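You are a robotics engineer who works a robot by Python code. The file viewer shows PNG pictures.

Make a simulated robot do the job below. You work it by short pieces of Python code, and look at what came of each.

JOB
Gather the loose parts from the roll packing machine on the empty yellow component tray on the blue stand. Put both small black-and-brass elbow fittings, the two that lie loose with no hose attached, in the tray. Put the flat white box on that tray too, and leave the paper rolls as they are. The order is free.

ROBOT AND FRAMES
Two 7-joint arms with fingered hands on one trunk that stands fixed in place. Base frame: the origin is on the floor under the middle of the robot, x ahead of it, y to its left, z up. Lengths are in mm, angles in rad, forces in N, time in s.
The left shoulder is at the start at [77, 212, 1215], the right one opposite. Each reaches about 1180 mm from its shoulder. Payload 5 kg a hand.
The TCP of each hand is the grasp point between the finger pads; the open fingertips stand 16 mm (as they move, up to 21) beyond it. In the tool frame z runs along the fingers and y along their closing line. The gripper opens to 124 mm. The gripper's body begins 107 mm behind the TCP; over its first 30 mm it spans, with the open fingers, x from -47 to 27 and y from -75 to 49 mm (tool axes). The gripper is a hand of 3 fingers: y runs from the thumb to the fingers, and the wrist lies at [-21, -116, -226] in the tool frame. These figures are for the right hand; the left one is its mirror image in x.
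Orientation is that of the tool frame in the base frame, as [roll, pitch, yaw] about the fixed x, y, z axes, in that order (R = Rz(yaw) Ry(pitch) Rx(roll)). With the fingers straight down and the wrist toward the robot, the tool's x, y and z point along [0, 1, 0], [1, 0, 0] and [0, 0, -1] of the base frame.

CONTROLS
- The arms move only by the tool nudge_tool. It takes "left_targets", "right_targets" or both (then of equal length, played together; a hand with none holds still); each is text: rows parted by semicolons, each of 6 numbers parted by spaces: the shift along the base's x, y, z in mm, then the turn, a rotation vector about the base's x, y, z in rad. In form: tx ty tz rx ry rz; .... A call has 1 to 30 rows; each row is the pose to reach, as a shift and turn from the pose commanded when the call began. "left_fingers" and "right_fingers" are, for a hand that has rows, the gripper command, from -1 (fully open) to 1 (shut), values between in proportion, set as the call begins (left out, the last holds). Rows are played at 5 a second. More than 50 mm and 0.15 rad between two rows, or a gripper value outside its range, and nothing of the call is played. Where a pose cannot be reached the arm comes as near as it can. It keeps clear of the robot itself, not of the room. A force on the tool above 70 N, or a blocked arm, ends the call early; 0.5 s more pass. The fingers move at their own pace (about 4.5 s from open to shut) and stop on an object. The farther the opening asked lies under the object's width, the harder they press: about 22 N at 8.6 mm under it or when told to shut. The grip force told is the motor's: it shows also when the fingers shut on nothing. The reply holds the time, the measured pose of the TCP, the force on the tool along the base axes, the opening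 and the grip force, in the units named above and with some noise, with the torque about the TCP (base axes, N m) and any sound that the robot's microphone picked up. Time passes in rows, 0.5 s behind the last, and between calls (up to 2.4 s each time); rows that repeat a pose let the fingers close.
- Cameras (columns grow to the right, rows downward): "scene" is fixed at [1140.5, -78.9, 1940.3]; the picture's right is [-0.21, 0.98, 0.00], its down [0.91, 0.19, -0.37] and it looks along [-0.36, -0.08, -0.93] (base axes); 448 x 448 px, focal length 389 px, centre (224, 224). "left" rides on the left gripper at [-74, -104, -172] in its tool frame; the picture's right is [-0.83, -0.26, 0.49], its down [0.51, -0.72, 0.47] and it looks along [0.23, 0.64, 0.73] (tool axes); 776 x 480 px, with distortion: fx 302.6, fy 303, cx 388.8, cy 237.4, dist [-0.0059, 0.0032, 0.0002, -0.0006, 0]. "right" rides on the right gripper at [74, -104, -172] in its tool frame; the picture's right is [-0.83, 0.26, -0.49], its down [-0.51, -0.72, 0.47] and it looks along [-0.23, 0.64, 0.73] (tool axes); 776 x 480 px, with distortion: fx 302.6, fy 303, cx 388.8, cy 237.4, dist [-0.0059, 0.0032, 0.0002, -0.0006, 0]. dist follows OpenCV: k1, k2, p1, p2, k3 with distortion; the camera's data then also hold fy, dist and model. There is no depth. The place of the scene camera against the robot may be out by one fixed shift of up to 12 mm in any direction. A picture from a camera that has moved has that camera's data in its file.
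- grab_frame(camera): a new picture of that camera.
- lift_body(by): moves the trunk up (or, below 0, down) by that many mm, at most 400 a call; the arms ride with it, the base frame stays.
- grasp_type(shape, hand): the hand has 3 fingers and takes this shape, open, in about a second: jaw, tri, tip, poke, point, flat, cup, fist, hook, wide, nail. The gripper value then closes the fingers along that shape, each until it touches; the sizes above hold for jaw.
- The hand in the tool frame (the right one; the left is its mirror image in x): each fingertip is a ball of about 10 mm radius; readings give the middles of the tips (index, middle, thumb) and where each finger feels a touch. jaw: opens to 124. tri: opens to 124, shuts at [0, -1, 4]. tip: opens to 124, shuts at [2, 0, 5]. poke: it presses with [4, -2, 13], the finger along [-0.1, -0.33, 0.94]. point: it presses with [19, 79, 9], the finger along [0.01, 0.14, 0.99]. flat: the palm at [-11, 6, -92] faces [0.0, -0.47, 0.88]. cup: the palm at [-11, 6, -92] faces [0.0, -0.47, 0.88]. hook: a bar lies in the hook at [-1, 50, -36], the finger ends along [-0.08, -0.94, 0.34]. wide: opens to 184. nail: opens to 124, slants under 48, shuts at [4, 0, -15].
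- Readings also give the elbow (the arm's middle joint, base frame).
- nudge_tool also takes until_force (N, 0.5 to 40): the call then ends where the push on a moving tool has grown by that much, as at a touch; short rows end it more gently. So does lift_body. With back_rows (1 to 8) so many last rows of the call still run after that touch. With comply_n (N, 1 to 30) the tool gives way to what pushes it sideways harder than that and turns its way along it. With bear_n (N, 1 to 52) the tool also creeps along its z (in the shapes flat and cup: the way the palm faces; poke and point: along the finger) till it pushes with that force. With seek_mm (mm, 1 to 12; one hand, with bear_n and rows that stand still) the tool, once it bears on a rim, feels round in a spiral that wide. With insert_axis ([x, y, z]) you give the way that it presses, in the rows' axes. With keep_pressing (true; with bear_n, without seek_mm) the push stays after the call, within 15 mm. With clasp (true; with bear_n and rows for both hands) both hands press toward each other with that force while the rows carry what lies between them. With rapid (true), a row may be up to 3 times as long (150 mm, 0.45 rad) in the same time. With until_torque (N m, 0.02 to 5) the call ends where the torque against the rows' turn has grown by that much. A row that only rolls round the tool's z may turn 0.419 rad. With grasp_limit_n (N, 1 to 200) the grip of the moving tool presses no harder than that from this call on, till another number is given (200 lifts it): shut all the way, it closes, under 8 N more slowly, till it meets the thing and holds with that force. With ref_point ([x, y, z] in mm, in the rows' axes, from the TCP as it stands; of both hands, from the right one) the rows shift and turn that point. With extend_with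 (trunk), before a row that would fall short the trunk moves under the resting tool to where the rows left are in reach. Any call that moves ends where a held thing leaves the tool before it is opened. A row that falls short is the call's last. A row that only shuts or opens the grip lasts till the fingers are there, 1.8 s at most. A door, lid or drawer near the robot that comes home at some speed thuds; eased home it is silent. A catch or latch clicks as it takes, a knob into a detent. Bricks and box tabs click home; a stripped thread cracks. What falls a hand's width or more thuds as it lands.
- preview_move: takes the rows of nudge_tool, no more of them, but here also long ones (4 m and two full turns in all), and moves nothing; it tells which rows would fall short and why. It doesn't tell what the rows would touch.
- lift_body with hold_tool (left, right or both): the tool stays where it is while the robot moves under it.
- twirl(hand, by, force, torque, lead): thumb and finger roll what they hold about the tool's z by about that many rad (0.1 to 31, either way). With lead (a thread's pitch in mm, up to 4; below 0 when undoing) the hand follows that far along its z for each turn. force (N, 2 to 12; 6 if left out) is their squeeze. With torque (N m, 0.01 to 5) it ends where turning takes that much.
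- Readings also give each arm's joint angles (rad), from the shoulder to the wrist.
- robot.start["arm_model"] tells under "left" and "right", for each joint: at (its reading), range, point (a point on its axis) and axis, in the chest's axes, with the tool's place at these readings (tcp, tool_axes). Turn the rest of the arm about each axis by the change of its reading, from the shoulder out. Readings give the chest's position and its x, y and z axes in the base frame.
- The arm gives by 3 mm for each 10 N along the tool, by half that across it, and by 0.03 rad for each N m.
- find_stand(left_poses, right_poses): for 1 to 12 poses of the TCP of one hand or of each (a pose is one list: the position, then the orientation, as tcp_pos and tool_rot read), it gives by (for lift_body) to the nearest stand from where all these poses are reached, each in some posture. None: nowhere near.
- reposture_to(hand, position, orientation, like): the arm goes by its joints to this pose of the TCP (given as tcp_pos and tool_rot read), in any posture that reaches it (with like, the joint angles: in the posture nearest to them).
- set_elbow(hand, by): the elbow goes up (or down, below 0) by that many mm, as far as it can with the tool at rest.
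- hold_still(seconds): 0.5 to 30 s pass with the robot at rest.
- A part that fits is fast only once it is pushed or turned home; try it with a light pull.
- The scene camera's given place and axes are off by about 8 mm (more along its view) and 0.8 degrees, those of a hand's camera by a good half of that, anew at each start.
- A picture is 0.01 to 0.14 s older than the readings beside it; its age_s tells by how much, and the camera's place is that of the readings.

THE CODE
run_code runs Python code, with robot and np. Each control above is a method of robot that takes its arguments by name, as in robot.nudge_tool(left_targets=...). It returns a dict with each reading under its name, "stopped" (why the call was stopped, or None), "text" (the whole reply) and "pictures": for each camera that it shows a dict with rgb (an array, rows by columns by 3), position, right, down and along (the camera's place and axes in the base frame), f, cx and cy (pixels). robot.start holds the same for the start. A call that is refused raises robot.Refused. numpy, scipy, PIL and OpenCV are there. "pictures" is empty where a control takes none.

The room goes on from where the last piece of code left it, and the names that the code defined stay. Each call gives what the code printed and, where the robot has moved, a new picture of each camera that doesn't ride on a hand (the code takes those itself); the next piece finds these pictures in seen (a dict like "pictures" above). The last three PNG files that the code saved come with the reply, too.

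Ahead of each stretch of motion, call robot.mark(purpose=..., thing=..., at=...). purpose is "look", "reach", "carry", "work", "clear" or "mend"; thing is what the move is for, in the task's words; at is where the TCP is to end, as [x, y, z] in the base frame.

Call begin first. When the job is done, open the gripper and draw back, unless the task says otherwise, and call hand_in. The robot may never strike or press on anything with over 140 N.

Request:
begin()

```text
The code runs in /workdir/runs/start0.
time_s: 0.0
left_tcp_pos: [756.7, -11.5, 1301.9]
left_tool_rot: [-3.141, 0.0, 1.569]
left_ft_force: [-0.2, 0.6, 0.5]
left_ft_torque: [0.01, 0.0, -0.02]
left_gripper_width: 123.6
left_finger_force: 0.1
left_shape: jaw
left_fingertips: [[-9.5, 71.2, 3.7], [16.0, 71.0, 4.8], [0.0, -72.1, 2.3]]
left_joint angles: [2.086, 0.314, -0.871, 1.655, 0.942, -2.007, 0.977]
left_elbow: [542.0, 334.6, 1240.0]
right_tcp_pos: [656.5, -520.8, 1269.4]
right_tool_rot: [3.141, 0.0, 1.572]
right_ft_force: [0.6, 0.6, -0.5]
right_ft_torque: [0.01, -0.02, 0.01]
right_gripper_width: 123.7
right_finger_force: 0.1
right_shape: jaw
right_fingertips: [[9.4, 71.2, 4.9], [-15.8, 72.2, 5.5], [0.3, -72.5, 2.3]]
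right_joint angles: [0.419, 1.918, 0.405, 1.784, 1.763, -1.173, 0.365]
right_elbow: [124.3, -654.7, 1385.5]
trunk travel left (down, up): [-409.0, 154.0]
chest position: [58.8, 0.2, 1223.9]
chest axes: [[0.8742, 0.0, -0.4856], [0.0, 1.0, 0.0], [0.4856, 0.0, 0.8742]]
at 0 s; pictures: scene
```

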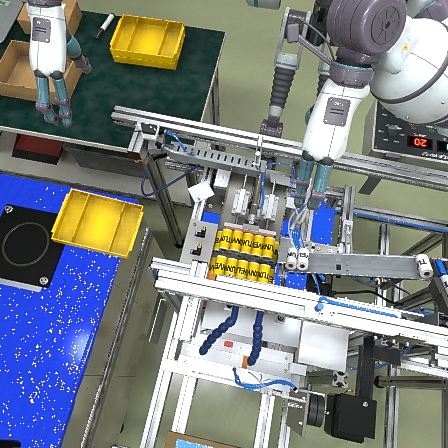

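```python
from PIL import Image
import cv2
print(robot.start.keys())
P={}
for c in ['scene','left','right']:
    r=robot.grab_frame(camera=c)
    p=r['pictures'][c]; P[c]=p
    print(c,{k:v for k,v in p.items() if k!='rgb'})
Image.fromarray(P['scene']['rgb']).resize((1344,1344),Image.LANCZOS).save('s.png')
Image.fromarray(P['left']['rgb']).resize((1552,960),Image.LANCZOS).save('l.png')
Image.fromarray(P['right']['rgb']).resize((1552,960),Image.LANCZOS).save('r.png')
print(robot.start['arm_model'])
```

```text
dict_keys(['stopped', 'text', 'time_s', 'left_tcp_pos', 'left_tool_rot', 'left_ft_force', 'left_ft_torque', 'left_gripper_width', 'left_finger_force', 'left_shape', 'left_fingertips', 'left_joint angles', 'left_elbow', 'right_tcp_pos', 'right_tool_rot', 'right_ft_force', 'right_ft_torque', 'right_gripper_width', 'right_finger_force', 'right_shape', 'right_fingertips', 'right_joint angles', 'right_elbow', 'trunk travel left (down, up)', 'chest position', 'chest axes', 'pictures', 'arm_model'])
scene {'position': array([1140.5,  -78.9, 1940.3]), 'right': array([-0.2051,  0.9787,  0.    ]), 'down': array([ 0.91  ,  0.1907, -0.368 ]), 'along': array([-0.3602, -0.0755, -0.9298]), 'f': 388.9, 'cx': 224.0, 'cy': 224.0, 'age_s': 0.029}
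left {'position': array([ 653.2,  -84. , 1474.8]), 'right': array([-0.2617, -0.8305, -0.4918]), 'down': array([-0.722 ,  0.5067, -0.4712]), 'along': array([ 0.6404,  0.2317, -0.7323]), 'f': 302.6, 'cx': 388.8, 'cy': 237.4, 'fy': 303.0, 'dist': array([-0.0059,  0.0032,  0.0002, -0.0006,  0.    ]), 'model': 'radial', 'age_s': 0.029}
right {'position': array([ 552.2, -447.7, 1441.4]), 'right': array([ 0.2614, -0.8303,  0.4923]), 'down': array([-0.7213, -0.5069, -0.4719]), 'along': array([ 0.6413, -0.2317, -0.7314]), 'f': 302.6, 'cx': 388.8, 'cy': 237.4, 'fy': 303.0, 'dist': array([-0.0059,  0.0032,  0.0002, -0.0006,  0.    ]), 'model': 'radial', 'age_s': 0.043}
{'left': {'at': [2.08549, 0.31364, -0.87092, 1.65475, 0.9423, -2.008, 0.97773], 'range': [[-1.15192, 2.96706], [-0.40143, 2.56563], [-2.56563, 2.56563], [0.03491, 2.51327], [-2.86234, 2.86234], [-2.00713, 2.00713], [-3.00197, 3.00197]], 'point': [[20.0, 127.9, 0.0], [20.0, 211.7, 0.0], [138.8, 256.0, 67.2], [412.1, 333.2, 248.3], [415.8, 235.9, 356.9], [361.5, 10.4, 547.6], [411.8, 10.4, 525.3]], 'axis': [[0.0, -1.0, 0.0], [-0.4923, 0.0, 0.8704], [-0.828, -0.3085, -0.4683], [0.5495, -0.6128, -0.5679], [0.1808, 0.7509, -0.6352], [-0.3367, -0.5596, -0.7573], [-0.9137, -0.0001, 0.4063]], 'slides': [False, False, False, False, False, False, False], 'tcp': [572.2, -10.9, 406.6], 'tool_axes': [[-0.0004, 1.0, -0.0006], [0.8744, 0.0007, 0.4852], [0.4852, -0.0003, -0.8744]]}, 'right': {'at': [0.41818, 1.91864, 0.40544, 1.78303, 1.76208, -1.17356, 0.3653], 'range': [[-1.15192, 2.96706], [-0.40143, 2.56563], [-2.56563, 2.56563], [0.03491, 2.51327], [-2.86234, 2.86234], [-2.00713, 2.00713], [-3.00197, 3.00197]], 'point': [[20.0, -128.0, 0.0], [20.0, -211.7, 0.0], [0.1, -346.7, 44.7], [-21.5, -656.7, 174.6], [78.2, -642.1, 280.0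], [289.2, -543.2, 469.3], [339.5, -543.2, 447.0]], 'axis': [[0.0, -1.0, 0.0], [-0.9138, 0.0, -0.4062], [-0.1385, -0.9401, 0.3115], [-0.7113, 0.3133, 0.6293], [0.7029, 0.3294, 0.6305], [0.1448, -0.934, 0.3266], [0.9141, 0.0, -0.4054]], 'slides': [False, False, False, False, False, False, False], 'tcp': [500.0, -521.8, 328.5], 'tool_axes': [[0.0, 1.0, 0.0], [0.8739, 0.0, 0.4861], [0.4861, 0.0, -0.8739]]}}
at 0 s; pictures: s.png, l.png, r.png
```

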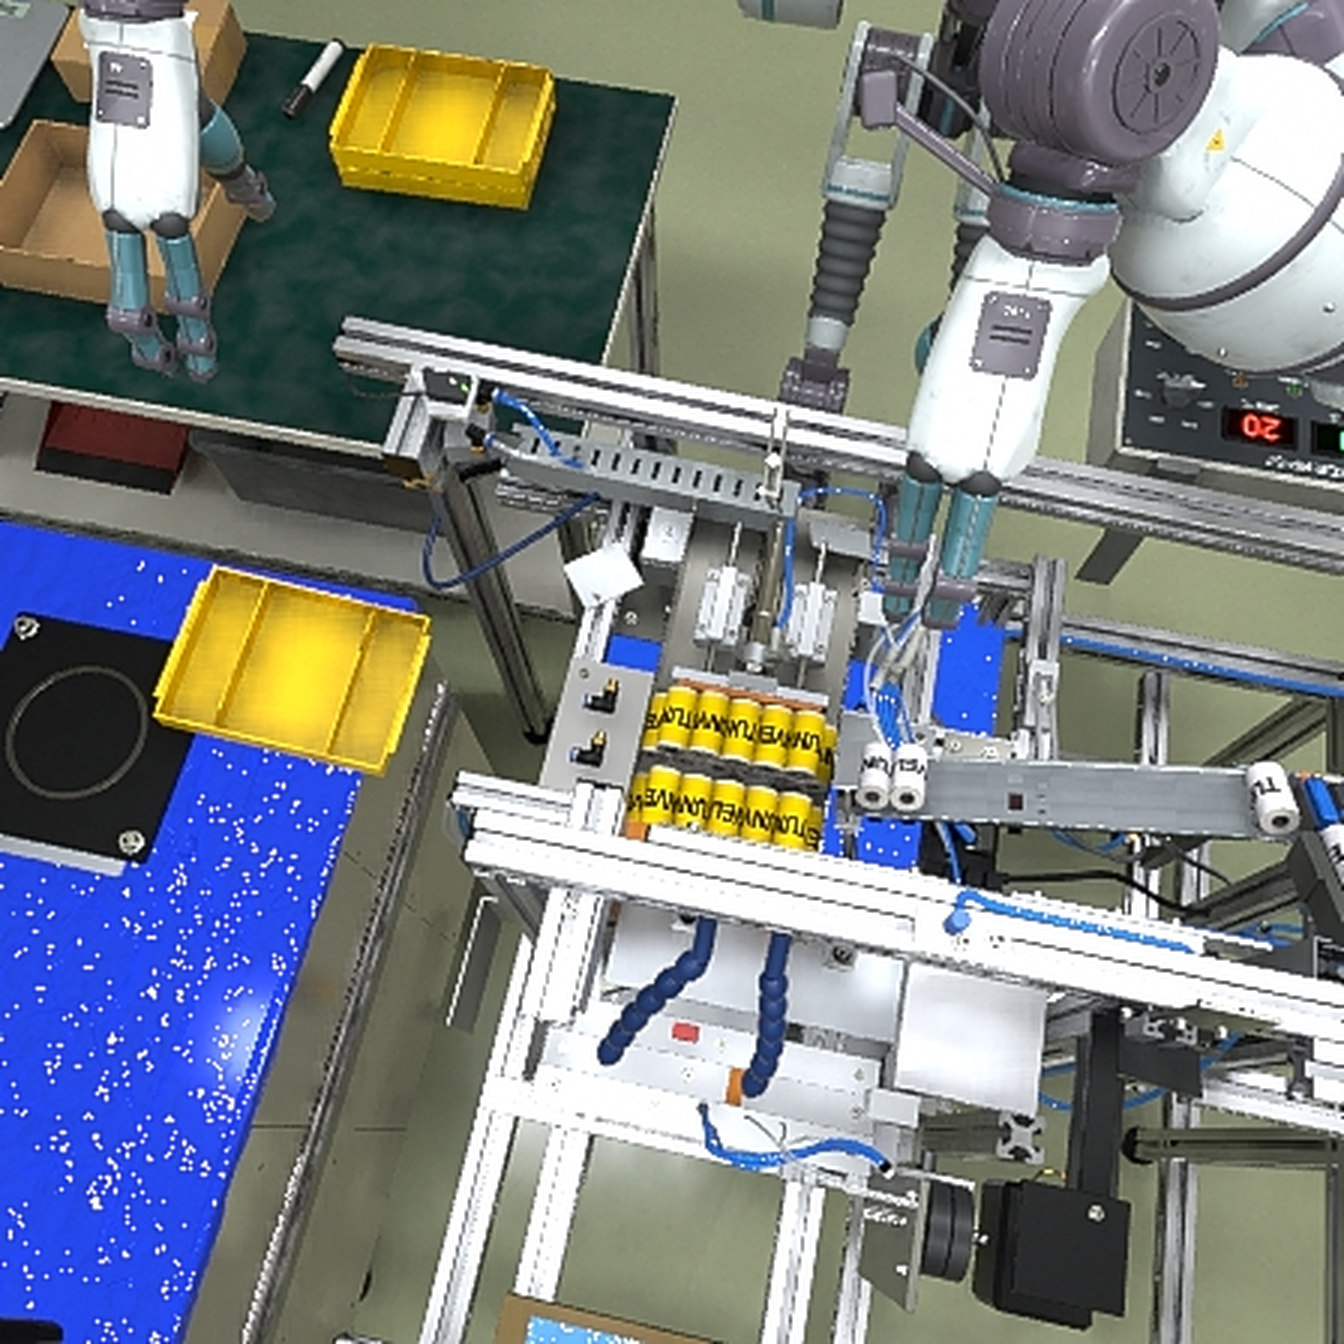

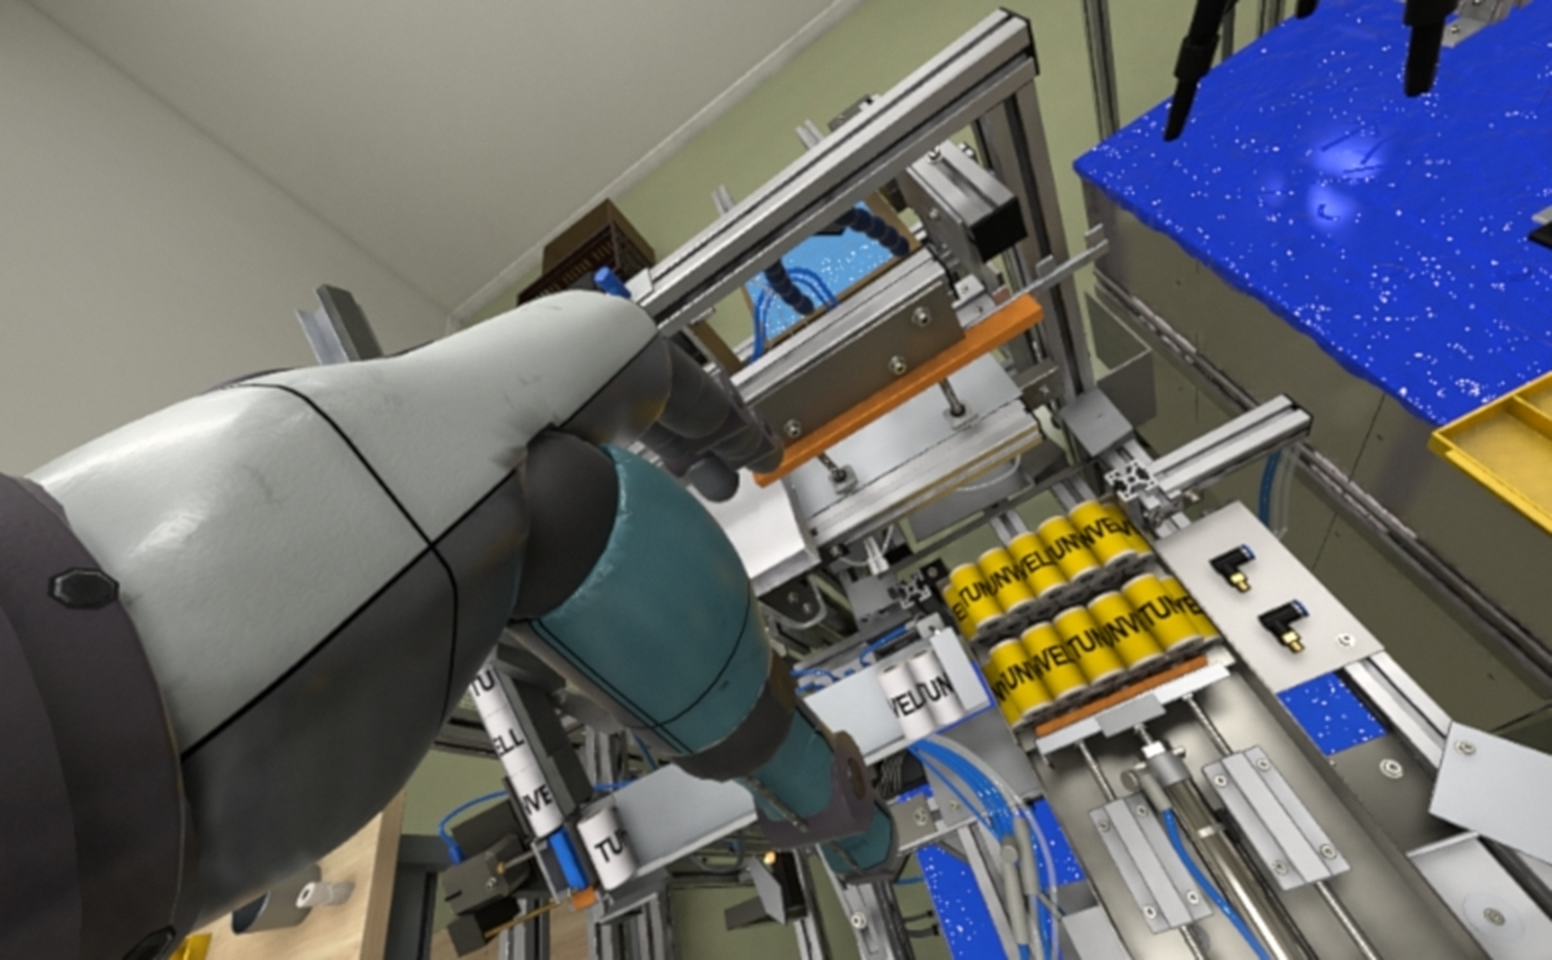

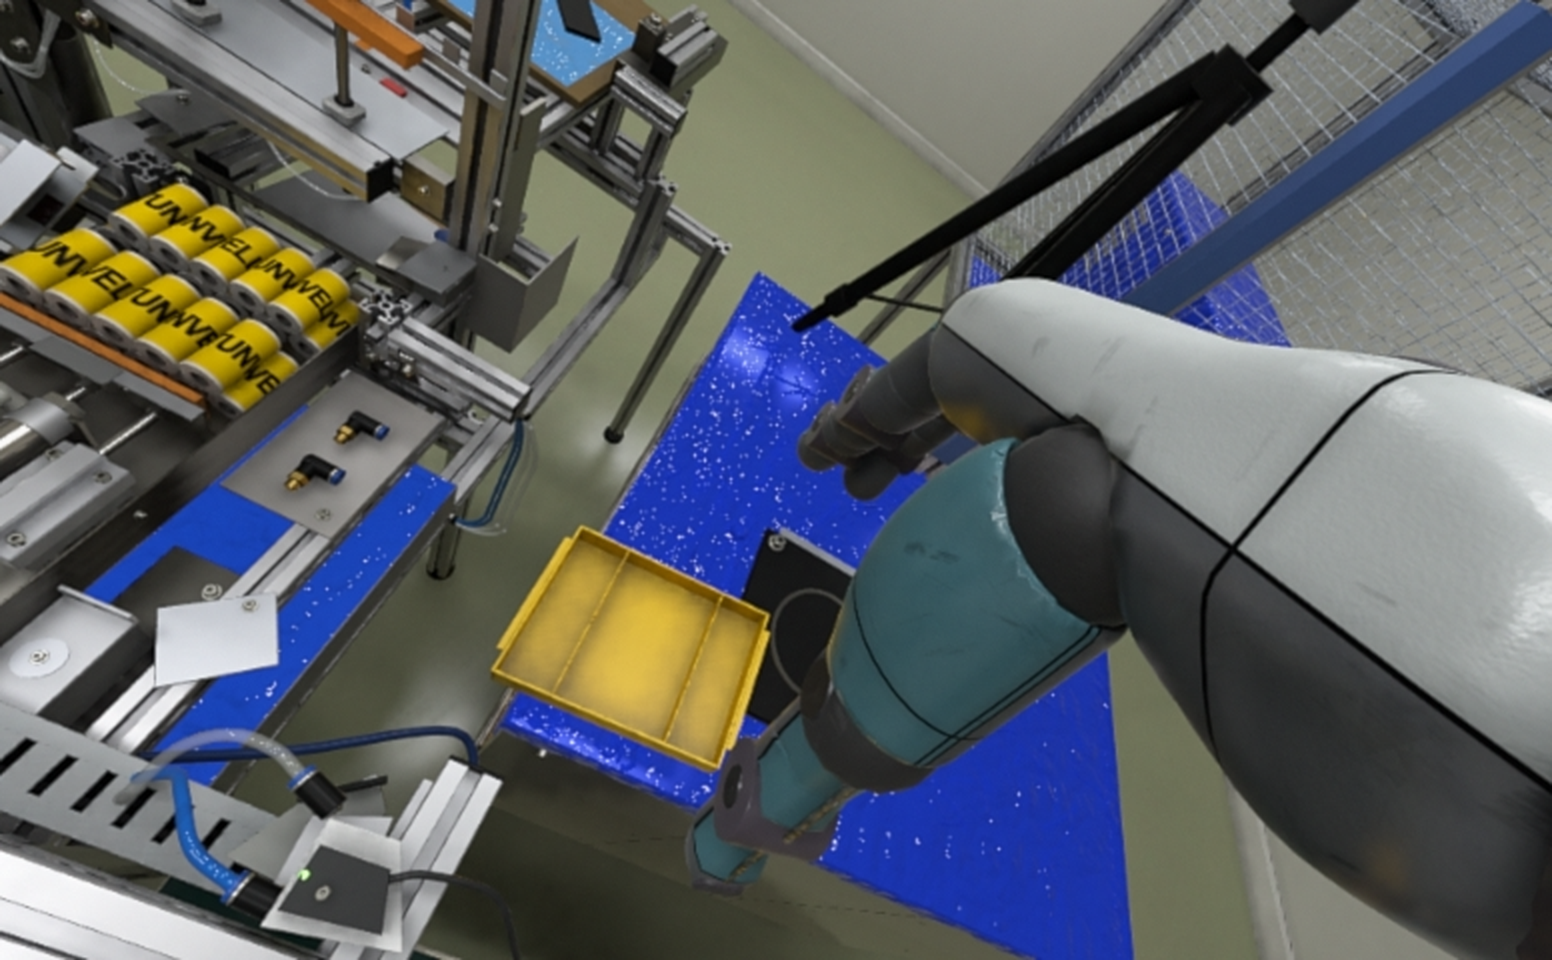

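```python
def crop(p,x0,y0,x1,y1,s,name):
    im=Image.fromarray(p['rgb'] if isinstance(p,dict) else p).crop((x0,y0,x1,y1)).resize((int((x1-x0)*s),int((y1-y0)*s)),Image.BICUBIC); im.save(name)
def avg(c,n=6):
    ps=[robot.grab_frame(camera=c)['pictures'][c] for i in range(n)]
    p=dict(ps[0]); p['rgb']=np.mean([q['rgb'].astype(float) for q in ps],0).round().astype(np.uint8); return p
for c in P: P[c]=avg(c)
crop(P['scene'],150,130,300,290,8,'a.png')
crop(P['scene'],250,270,400,420,8,'b.png')
crop(P['right'],0,240,260,480,5,'c.png')
```

```text
at 0 s; pictures: a.png, b.png, c.png
```

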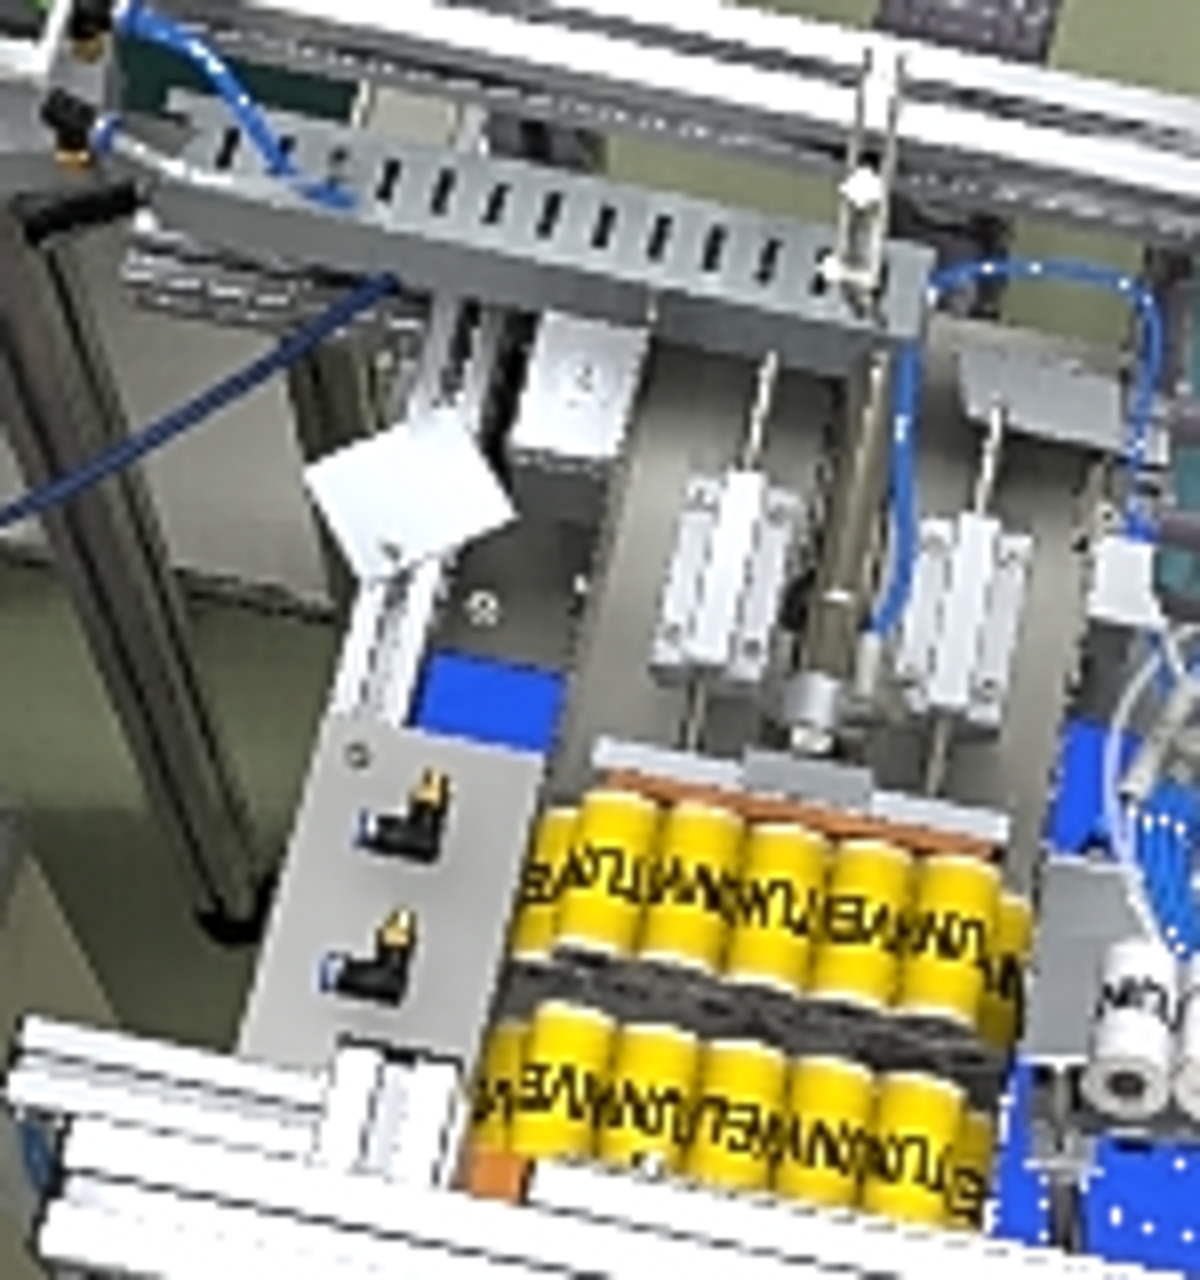

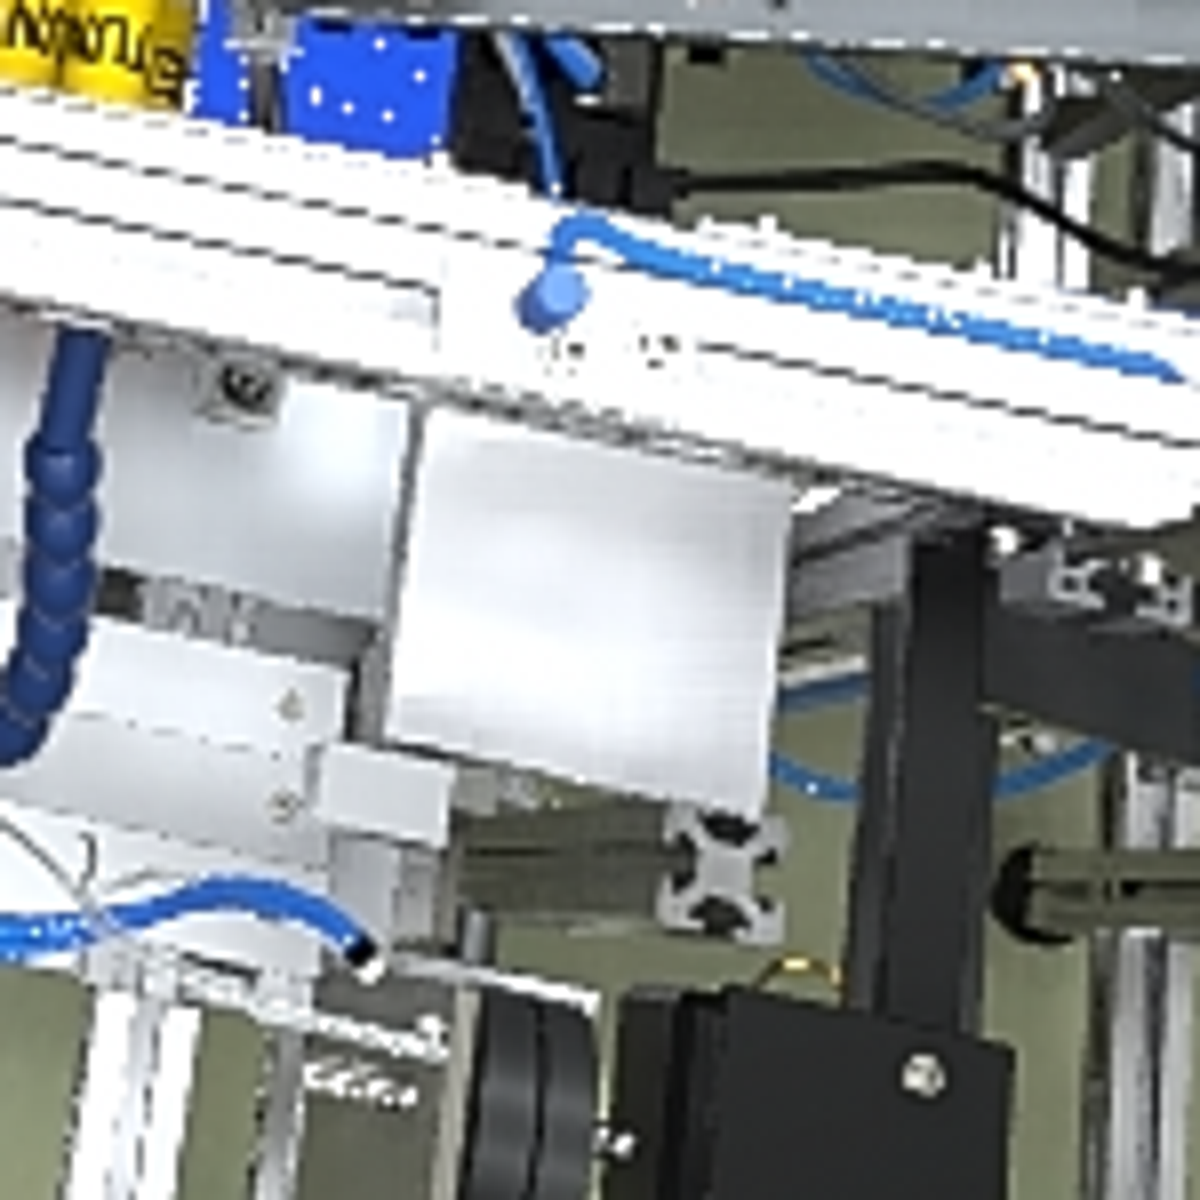

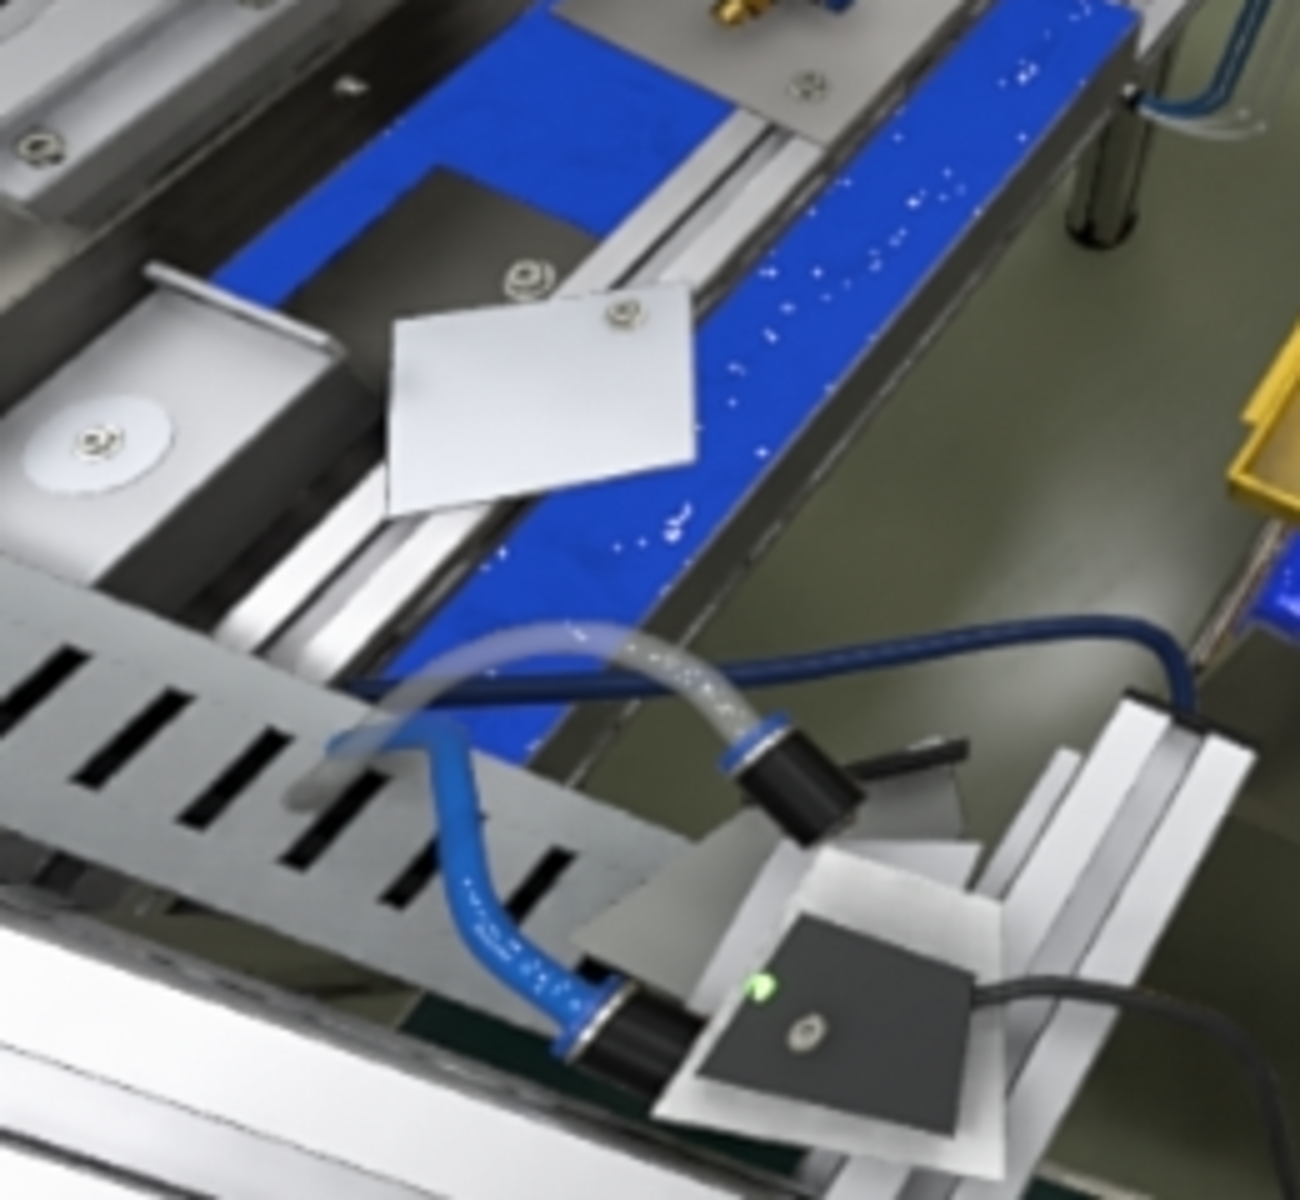

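```python
crop(P['left'],560,230,776,480,5,'a.png')
crop(P['left'],340,180,600,480,4.5,'b.png')
crop(P['right'],50,270,170,370,11,'c.png')
```

```text
at 0 s; pictures: a.png, b.png, c.png
```

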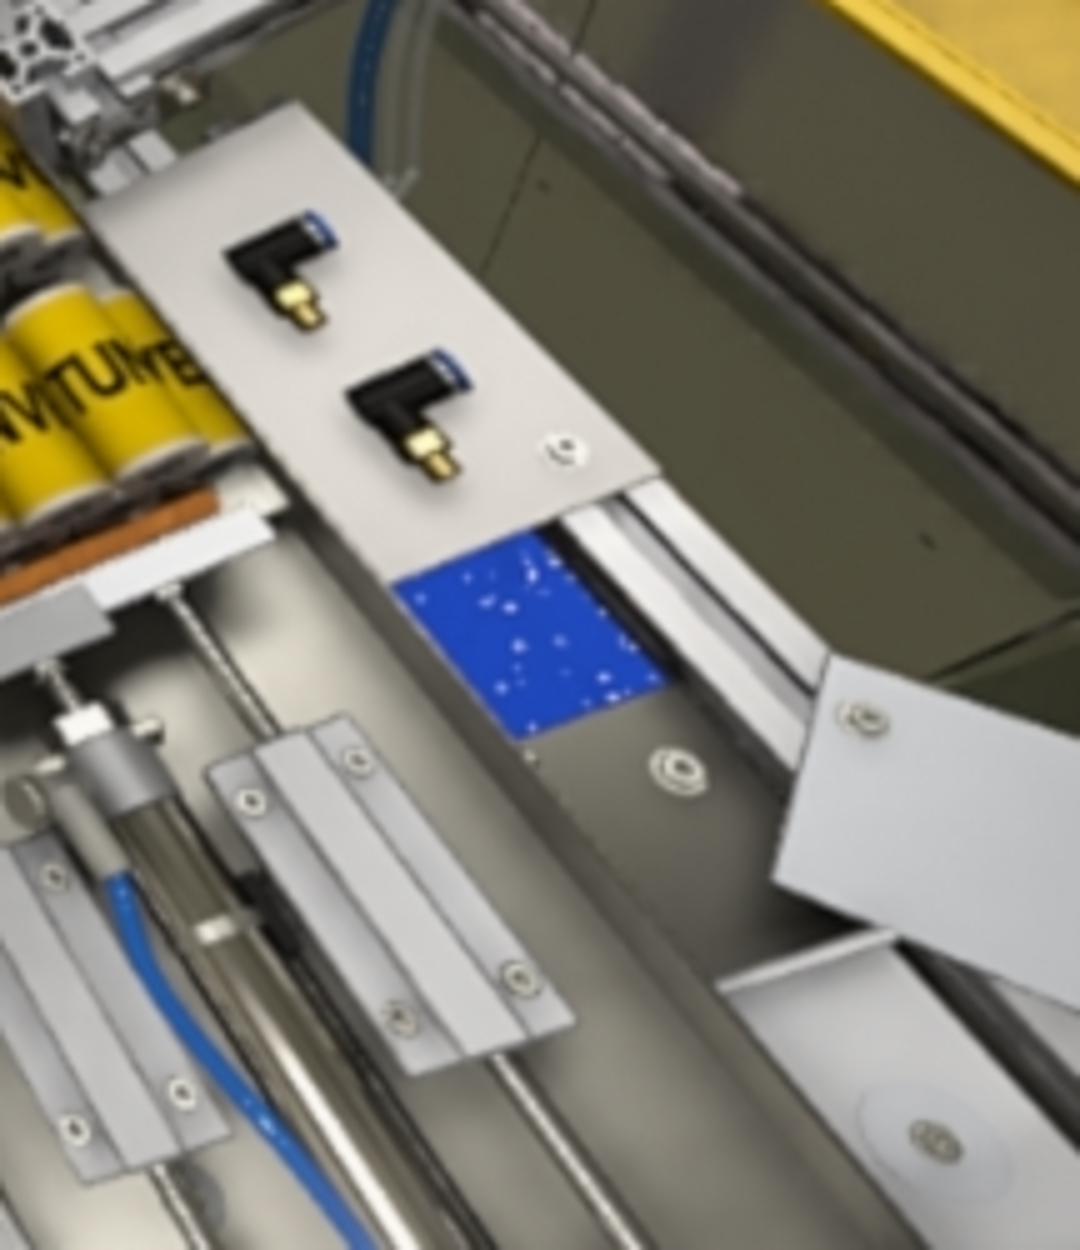

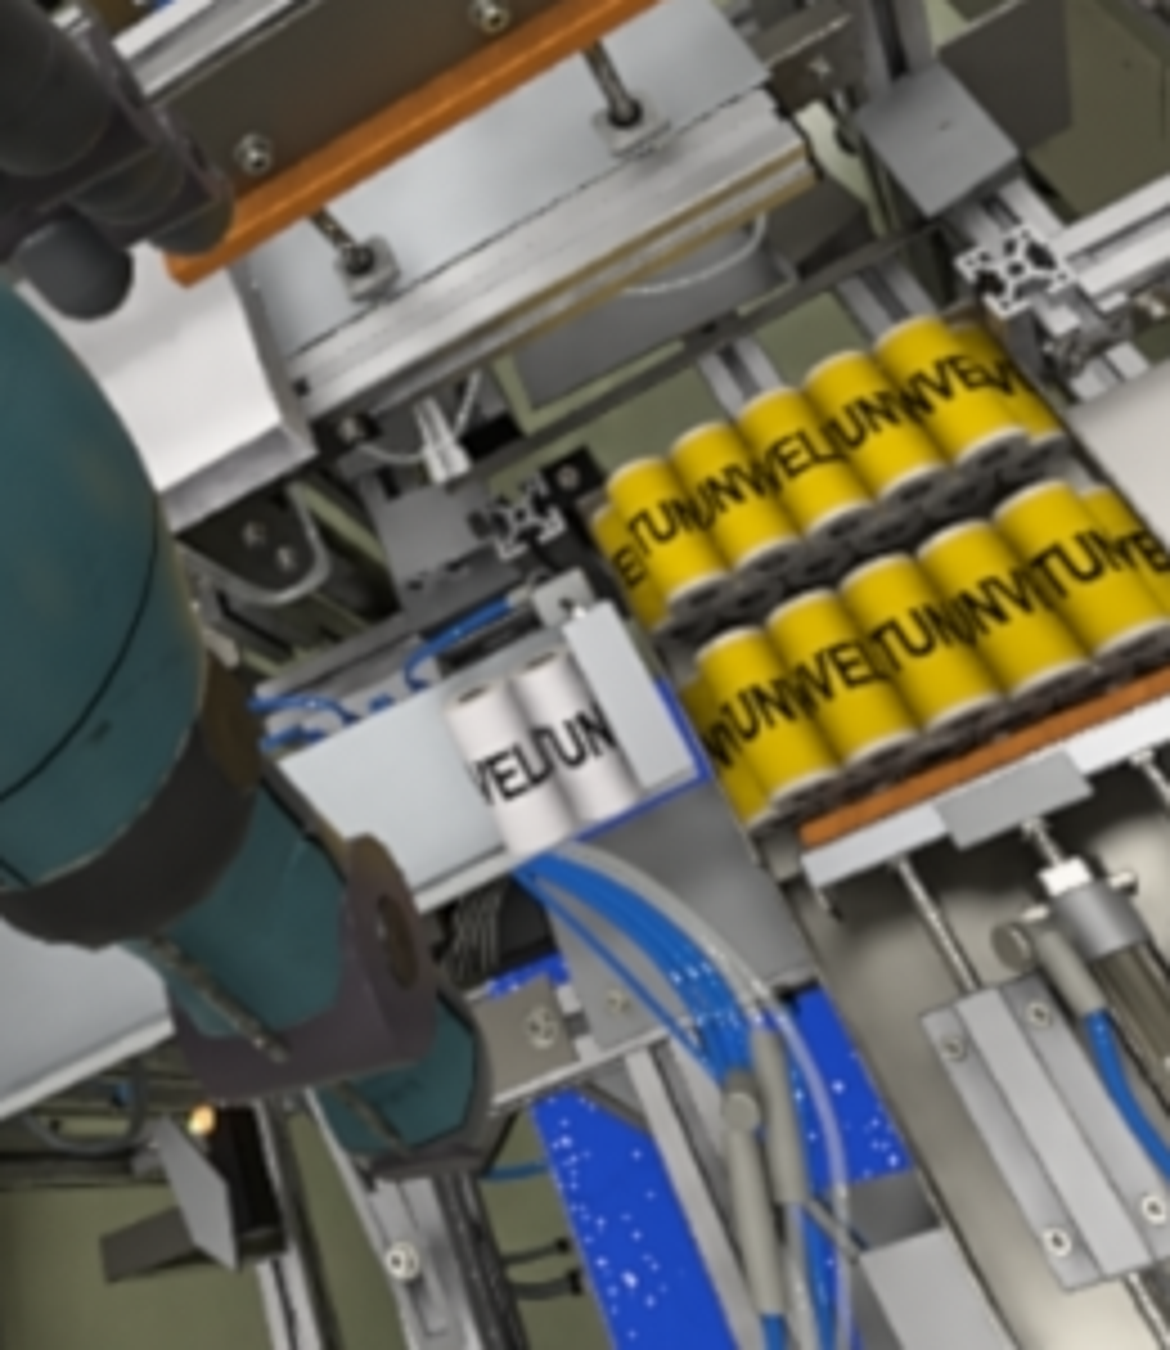

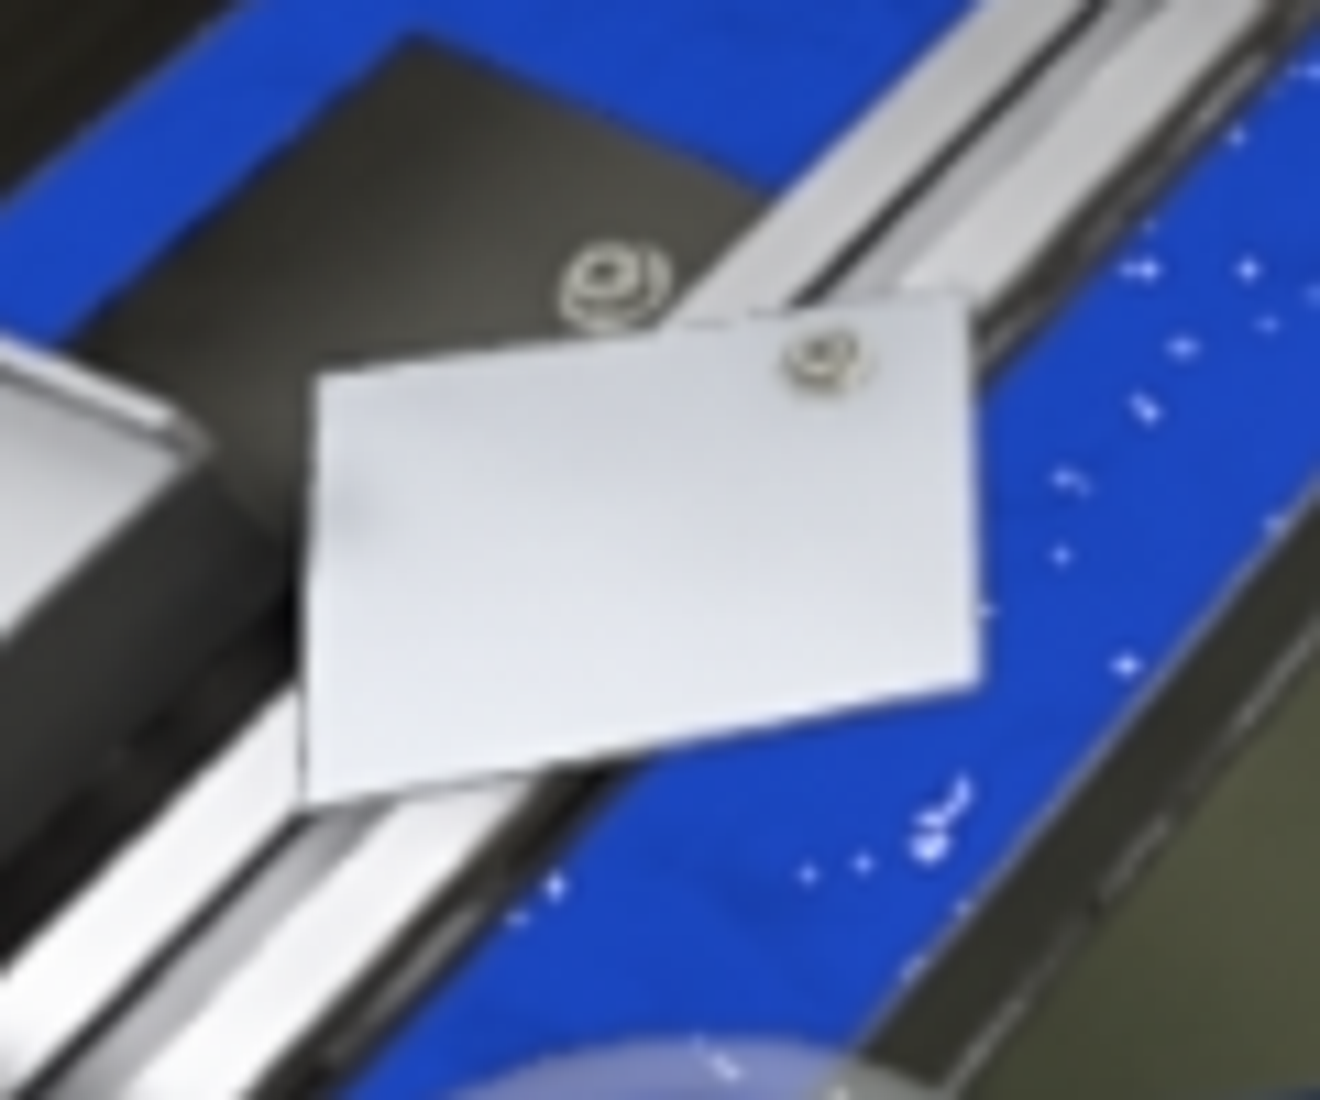

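```python
def ray(p,u,v):
    if 'dist' in p:
        K=np.array([[p['f'],0,p['cx']],[0,p['fy'],p['cy']],[0,0,1]])
        x,y=cv2.undistortPoints(np.array([[[u,v]]],float),K,np.array(p['dist']))[0,0]
    else: x,y=(u-p['cx'])/p['f'],(v-p['cy'])/p['f']
    d=np.array(p['along'])+x*np.array(p['right'])+y*np.array(p['down'])
    return np.array(p['position'],float),d/np.linalg.norm(d)
def proj(p,X):
    X=np.array(X,float)-p['position']; z=X@p['along']; x=X@p['right']/z; y=X@p['down']/z
    if 'dist' in p:
        k1,k2,p1,p2,k3=p['dist']; r2=x*x+y*y; f=1+k1*r2+k2*r2*r2
        x,y=x*f+2*p1*x*y+p2*(r2+2*x*x), y*f+p1*(r2+2*y*y)+2*p2*x*y
    return np.array([p['cx']+p['f']*x,p['cy']+p.get('fy',p['f'])*y]).T
def tri(*obs):
    A=np.zeros((3,3));b=np.zeros(3);rs=[]
    for p,u,v in obs:
        o,d=ray(p,u,v);M=np.eye(3)-np.outer(d,d);A+=M;b+=M@o;rs.append((o,M))
    X=np.linalg.solve(A,b)
    return X.round(1),[round(float(np.linalg.norm(M@(X-o))),1) for o,M in rs]
def onz(p,u,v,z):
    o,d=ray(p,u,v);return (o+d*(z-o[2])/d[2]).round(1)
S,L,R=P['scene'],P['left'],P['right']
sa=lambda x,y:(S,150+x/8,130+y/8)
la=lambda x,y:(L,560+x/5,230+y/5)
r2=lambda x,y:(R,x/2,y/2)
l2=lambda x,y:(L,x/2,y/2)
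s3=lambda x,y:(S,x/3,y/3)
print('screw plate',tri(sa(357,752),la(565,447),r2(323,514)), tri(la(565,447),r2(323,514)))
print('screw white',tri(sa(392,550),la(865,717),r2(250,605)), tri(la(865,717),r2(250,605)))
print('near brass',tri(sa(430,790),la(425,445),r2(298,480)),tri(la(425,445),r2(298,480)))
print('far brass',tri(sa(397,932),la(295,297),r2(345,432)),tri(la(295,297),r2(345,432)))
print('tray far left',tri(s3(385,770),l2(1432,435),r2(582,527)))
print('tray near left',tri(s3(430,617),r2(493,672)))
print('tray near right',tri(s3(216,566),r2(718,768)))
print('tray far right',tri(s3(157,712),r2(768,612)))
print('blue corner', tri(l2(1075,165),r2(758,272)))
crop(L,280,0,600,320,4,'a.png')
crop(R,0,0,380,280,4,'b.png')
crop(R,230,240,410,410,7,'c.png')
```

```text
screw plate (array([ 746.2, -263. ,  876.5]), [13.0, 8.8, 7.0]) (array([ 744.6, -269.9,  884.5]), [3.4, 3.4])
screw white (array([ 663.4, -269.8,  875.4]), [13.5, 8.9, 7.3]) (array([ 663.1, -277.1,  883.1]), [3.4, 3.4])
near brass (array([ 759.2, -232.5,  883.8]), [13.2, 8.1, 7.6]) (array([ 758.5, -239.8,  889.5]), [3.3, 3.3])
far brass (array([ 814.1, -231.9,  885.7]), [13.4, 9.2, 7.4]) (array([ 811.5, -239.5,  894.1]), [3.9, 3.9])
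tray far left (array([ 869.4, -443.2,  830.4]), [16.7, 9.4, 11.2])
tray near left (array([ 703.7, -441. ,  824.2]), [11.2, 11.2])
tray near right (array([ 703. , -664.8,  858.4]), [10.9, 10.9])
tray far right (array([ 869.4, -662. ,  867.1]), [11.3, 11.3])
blue corner (array([1452.9, -481.2,  822.5]), [10.3, 10.3])
at 0 s; pictures: a.png, b.png, c.png
```

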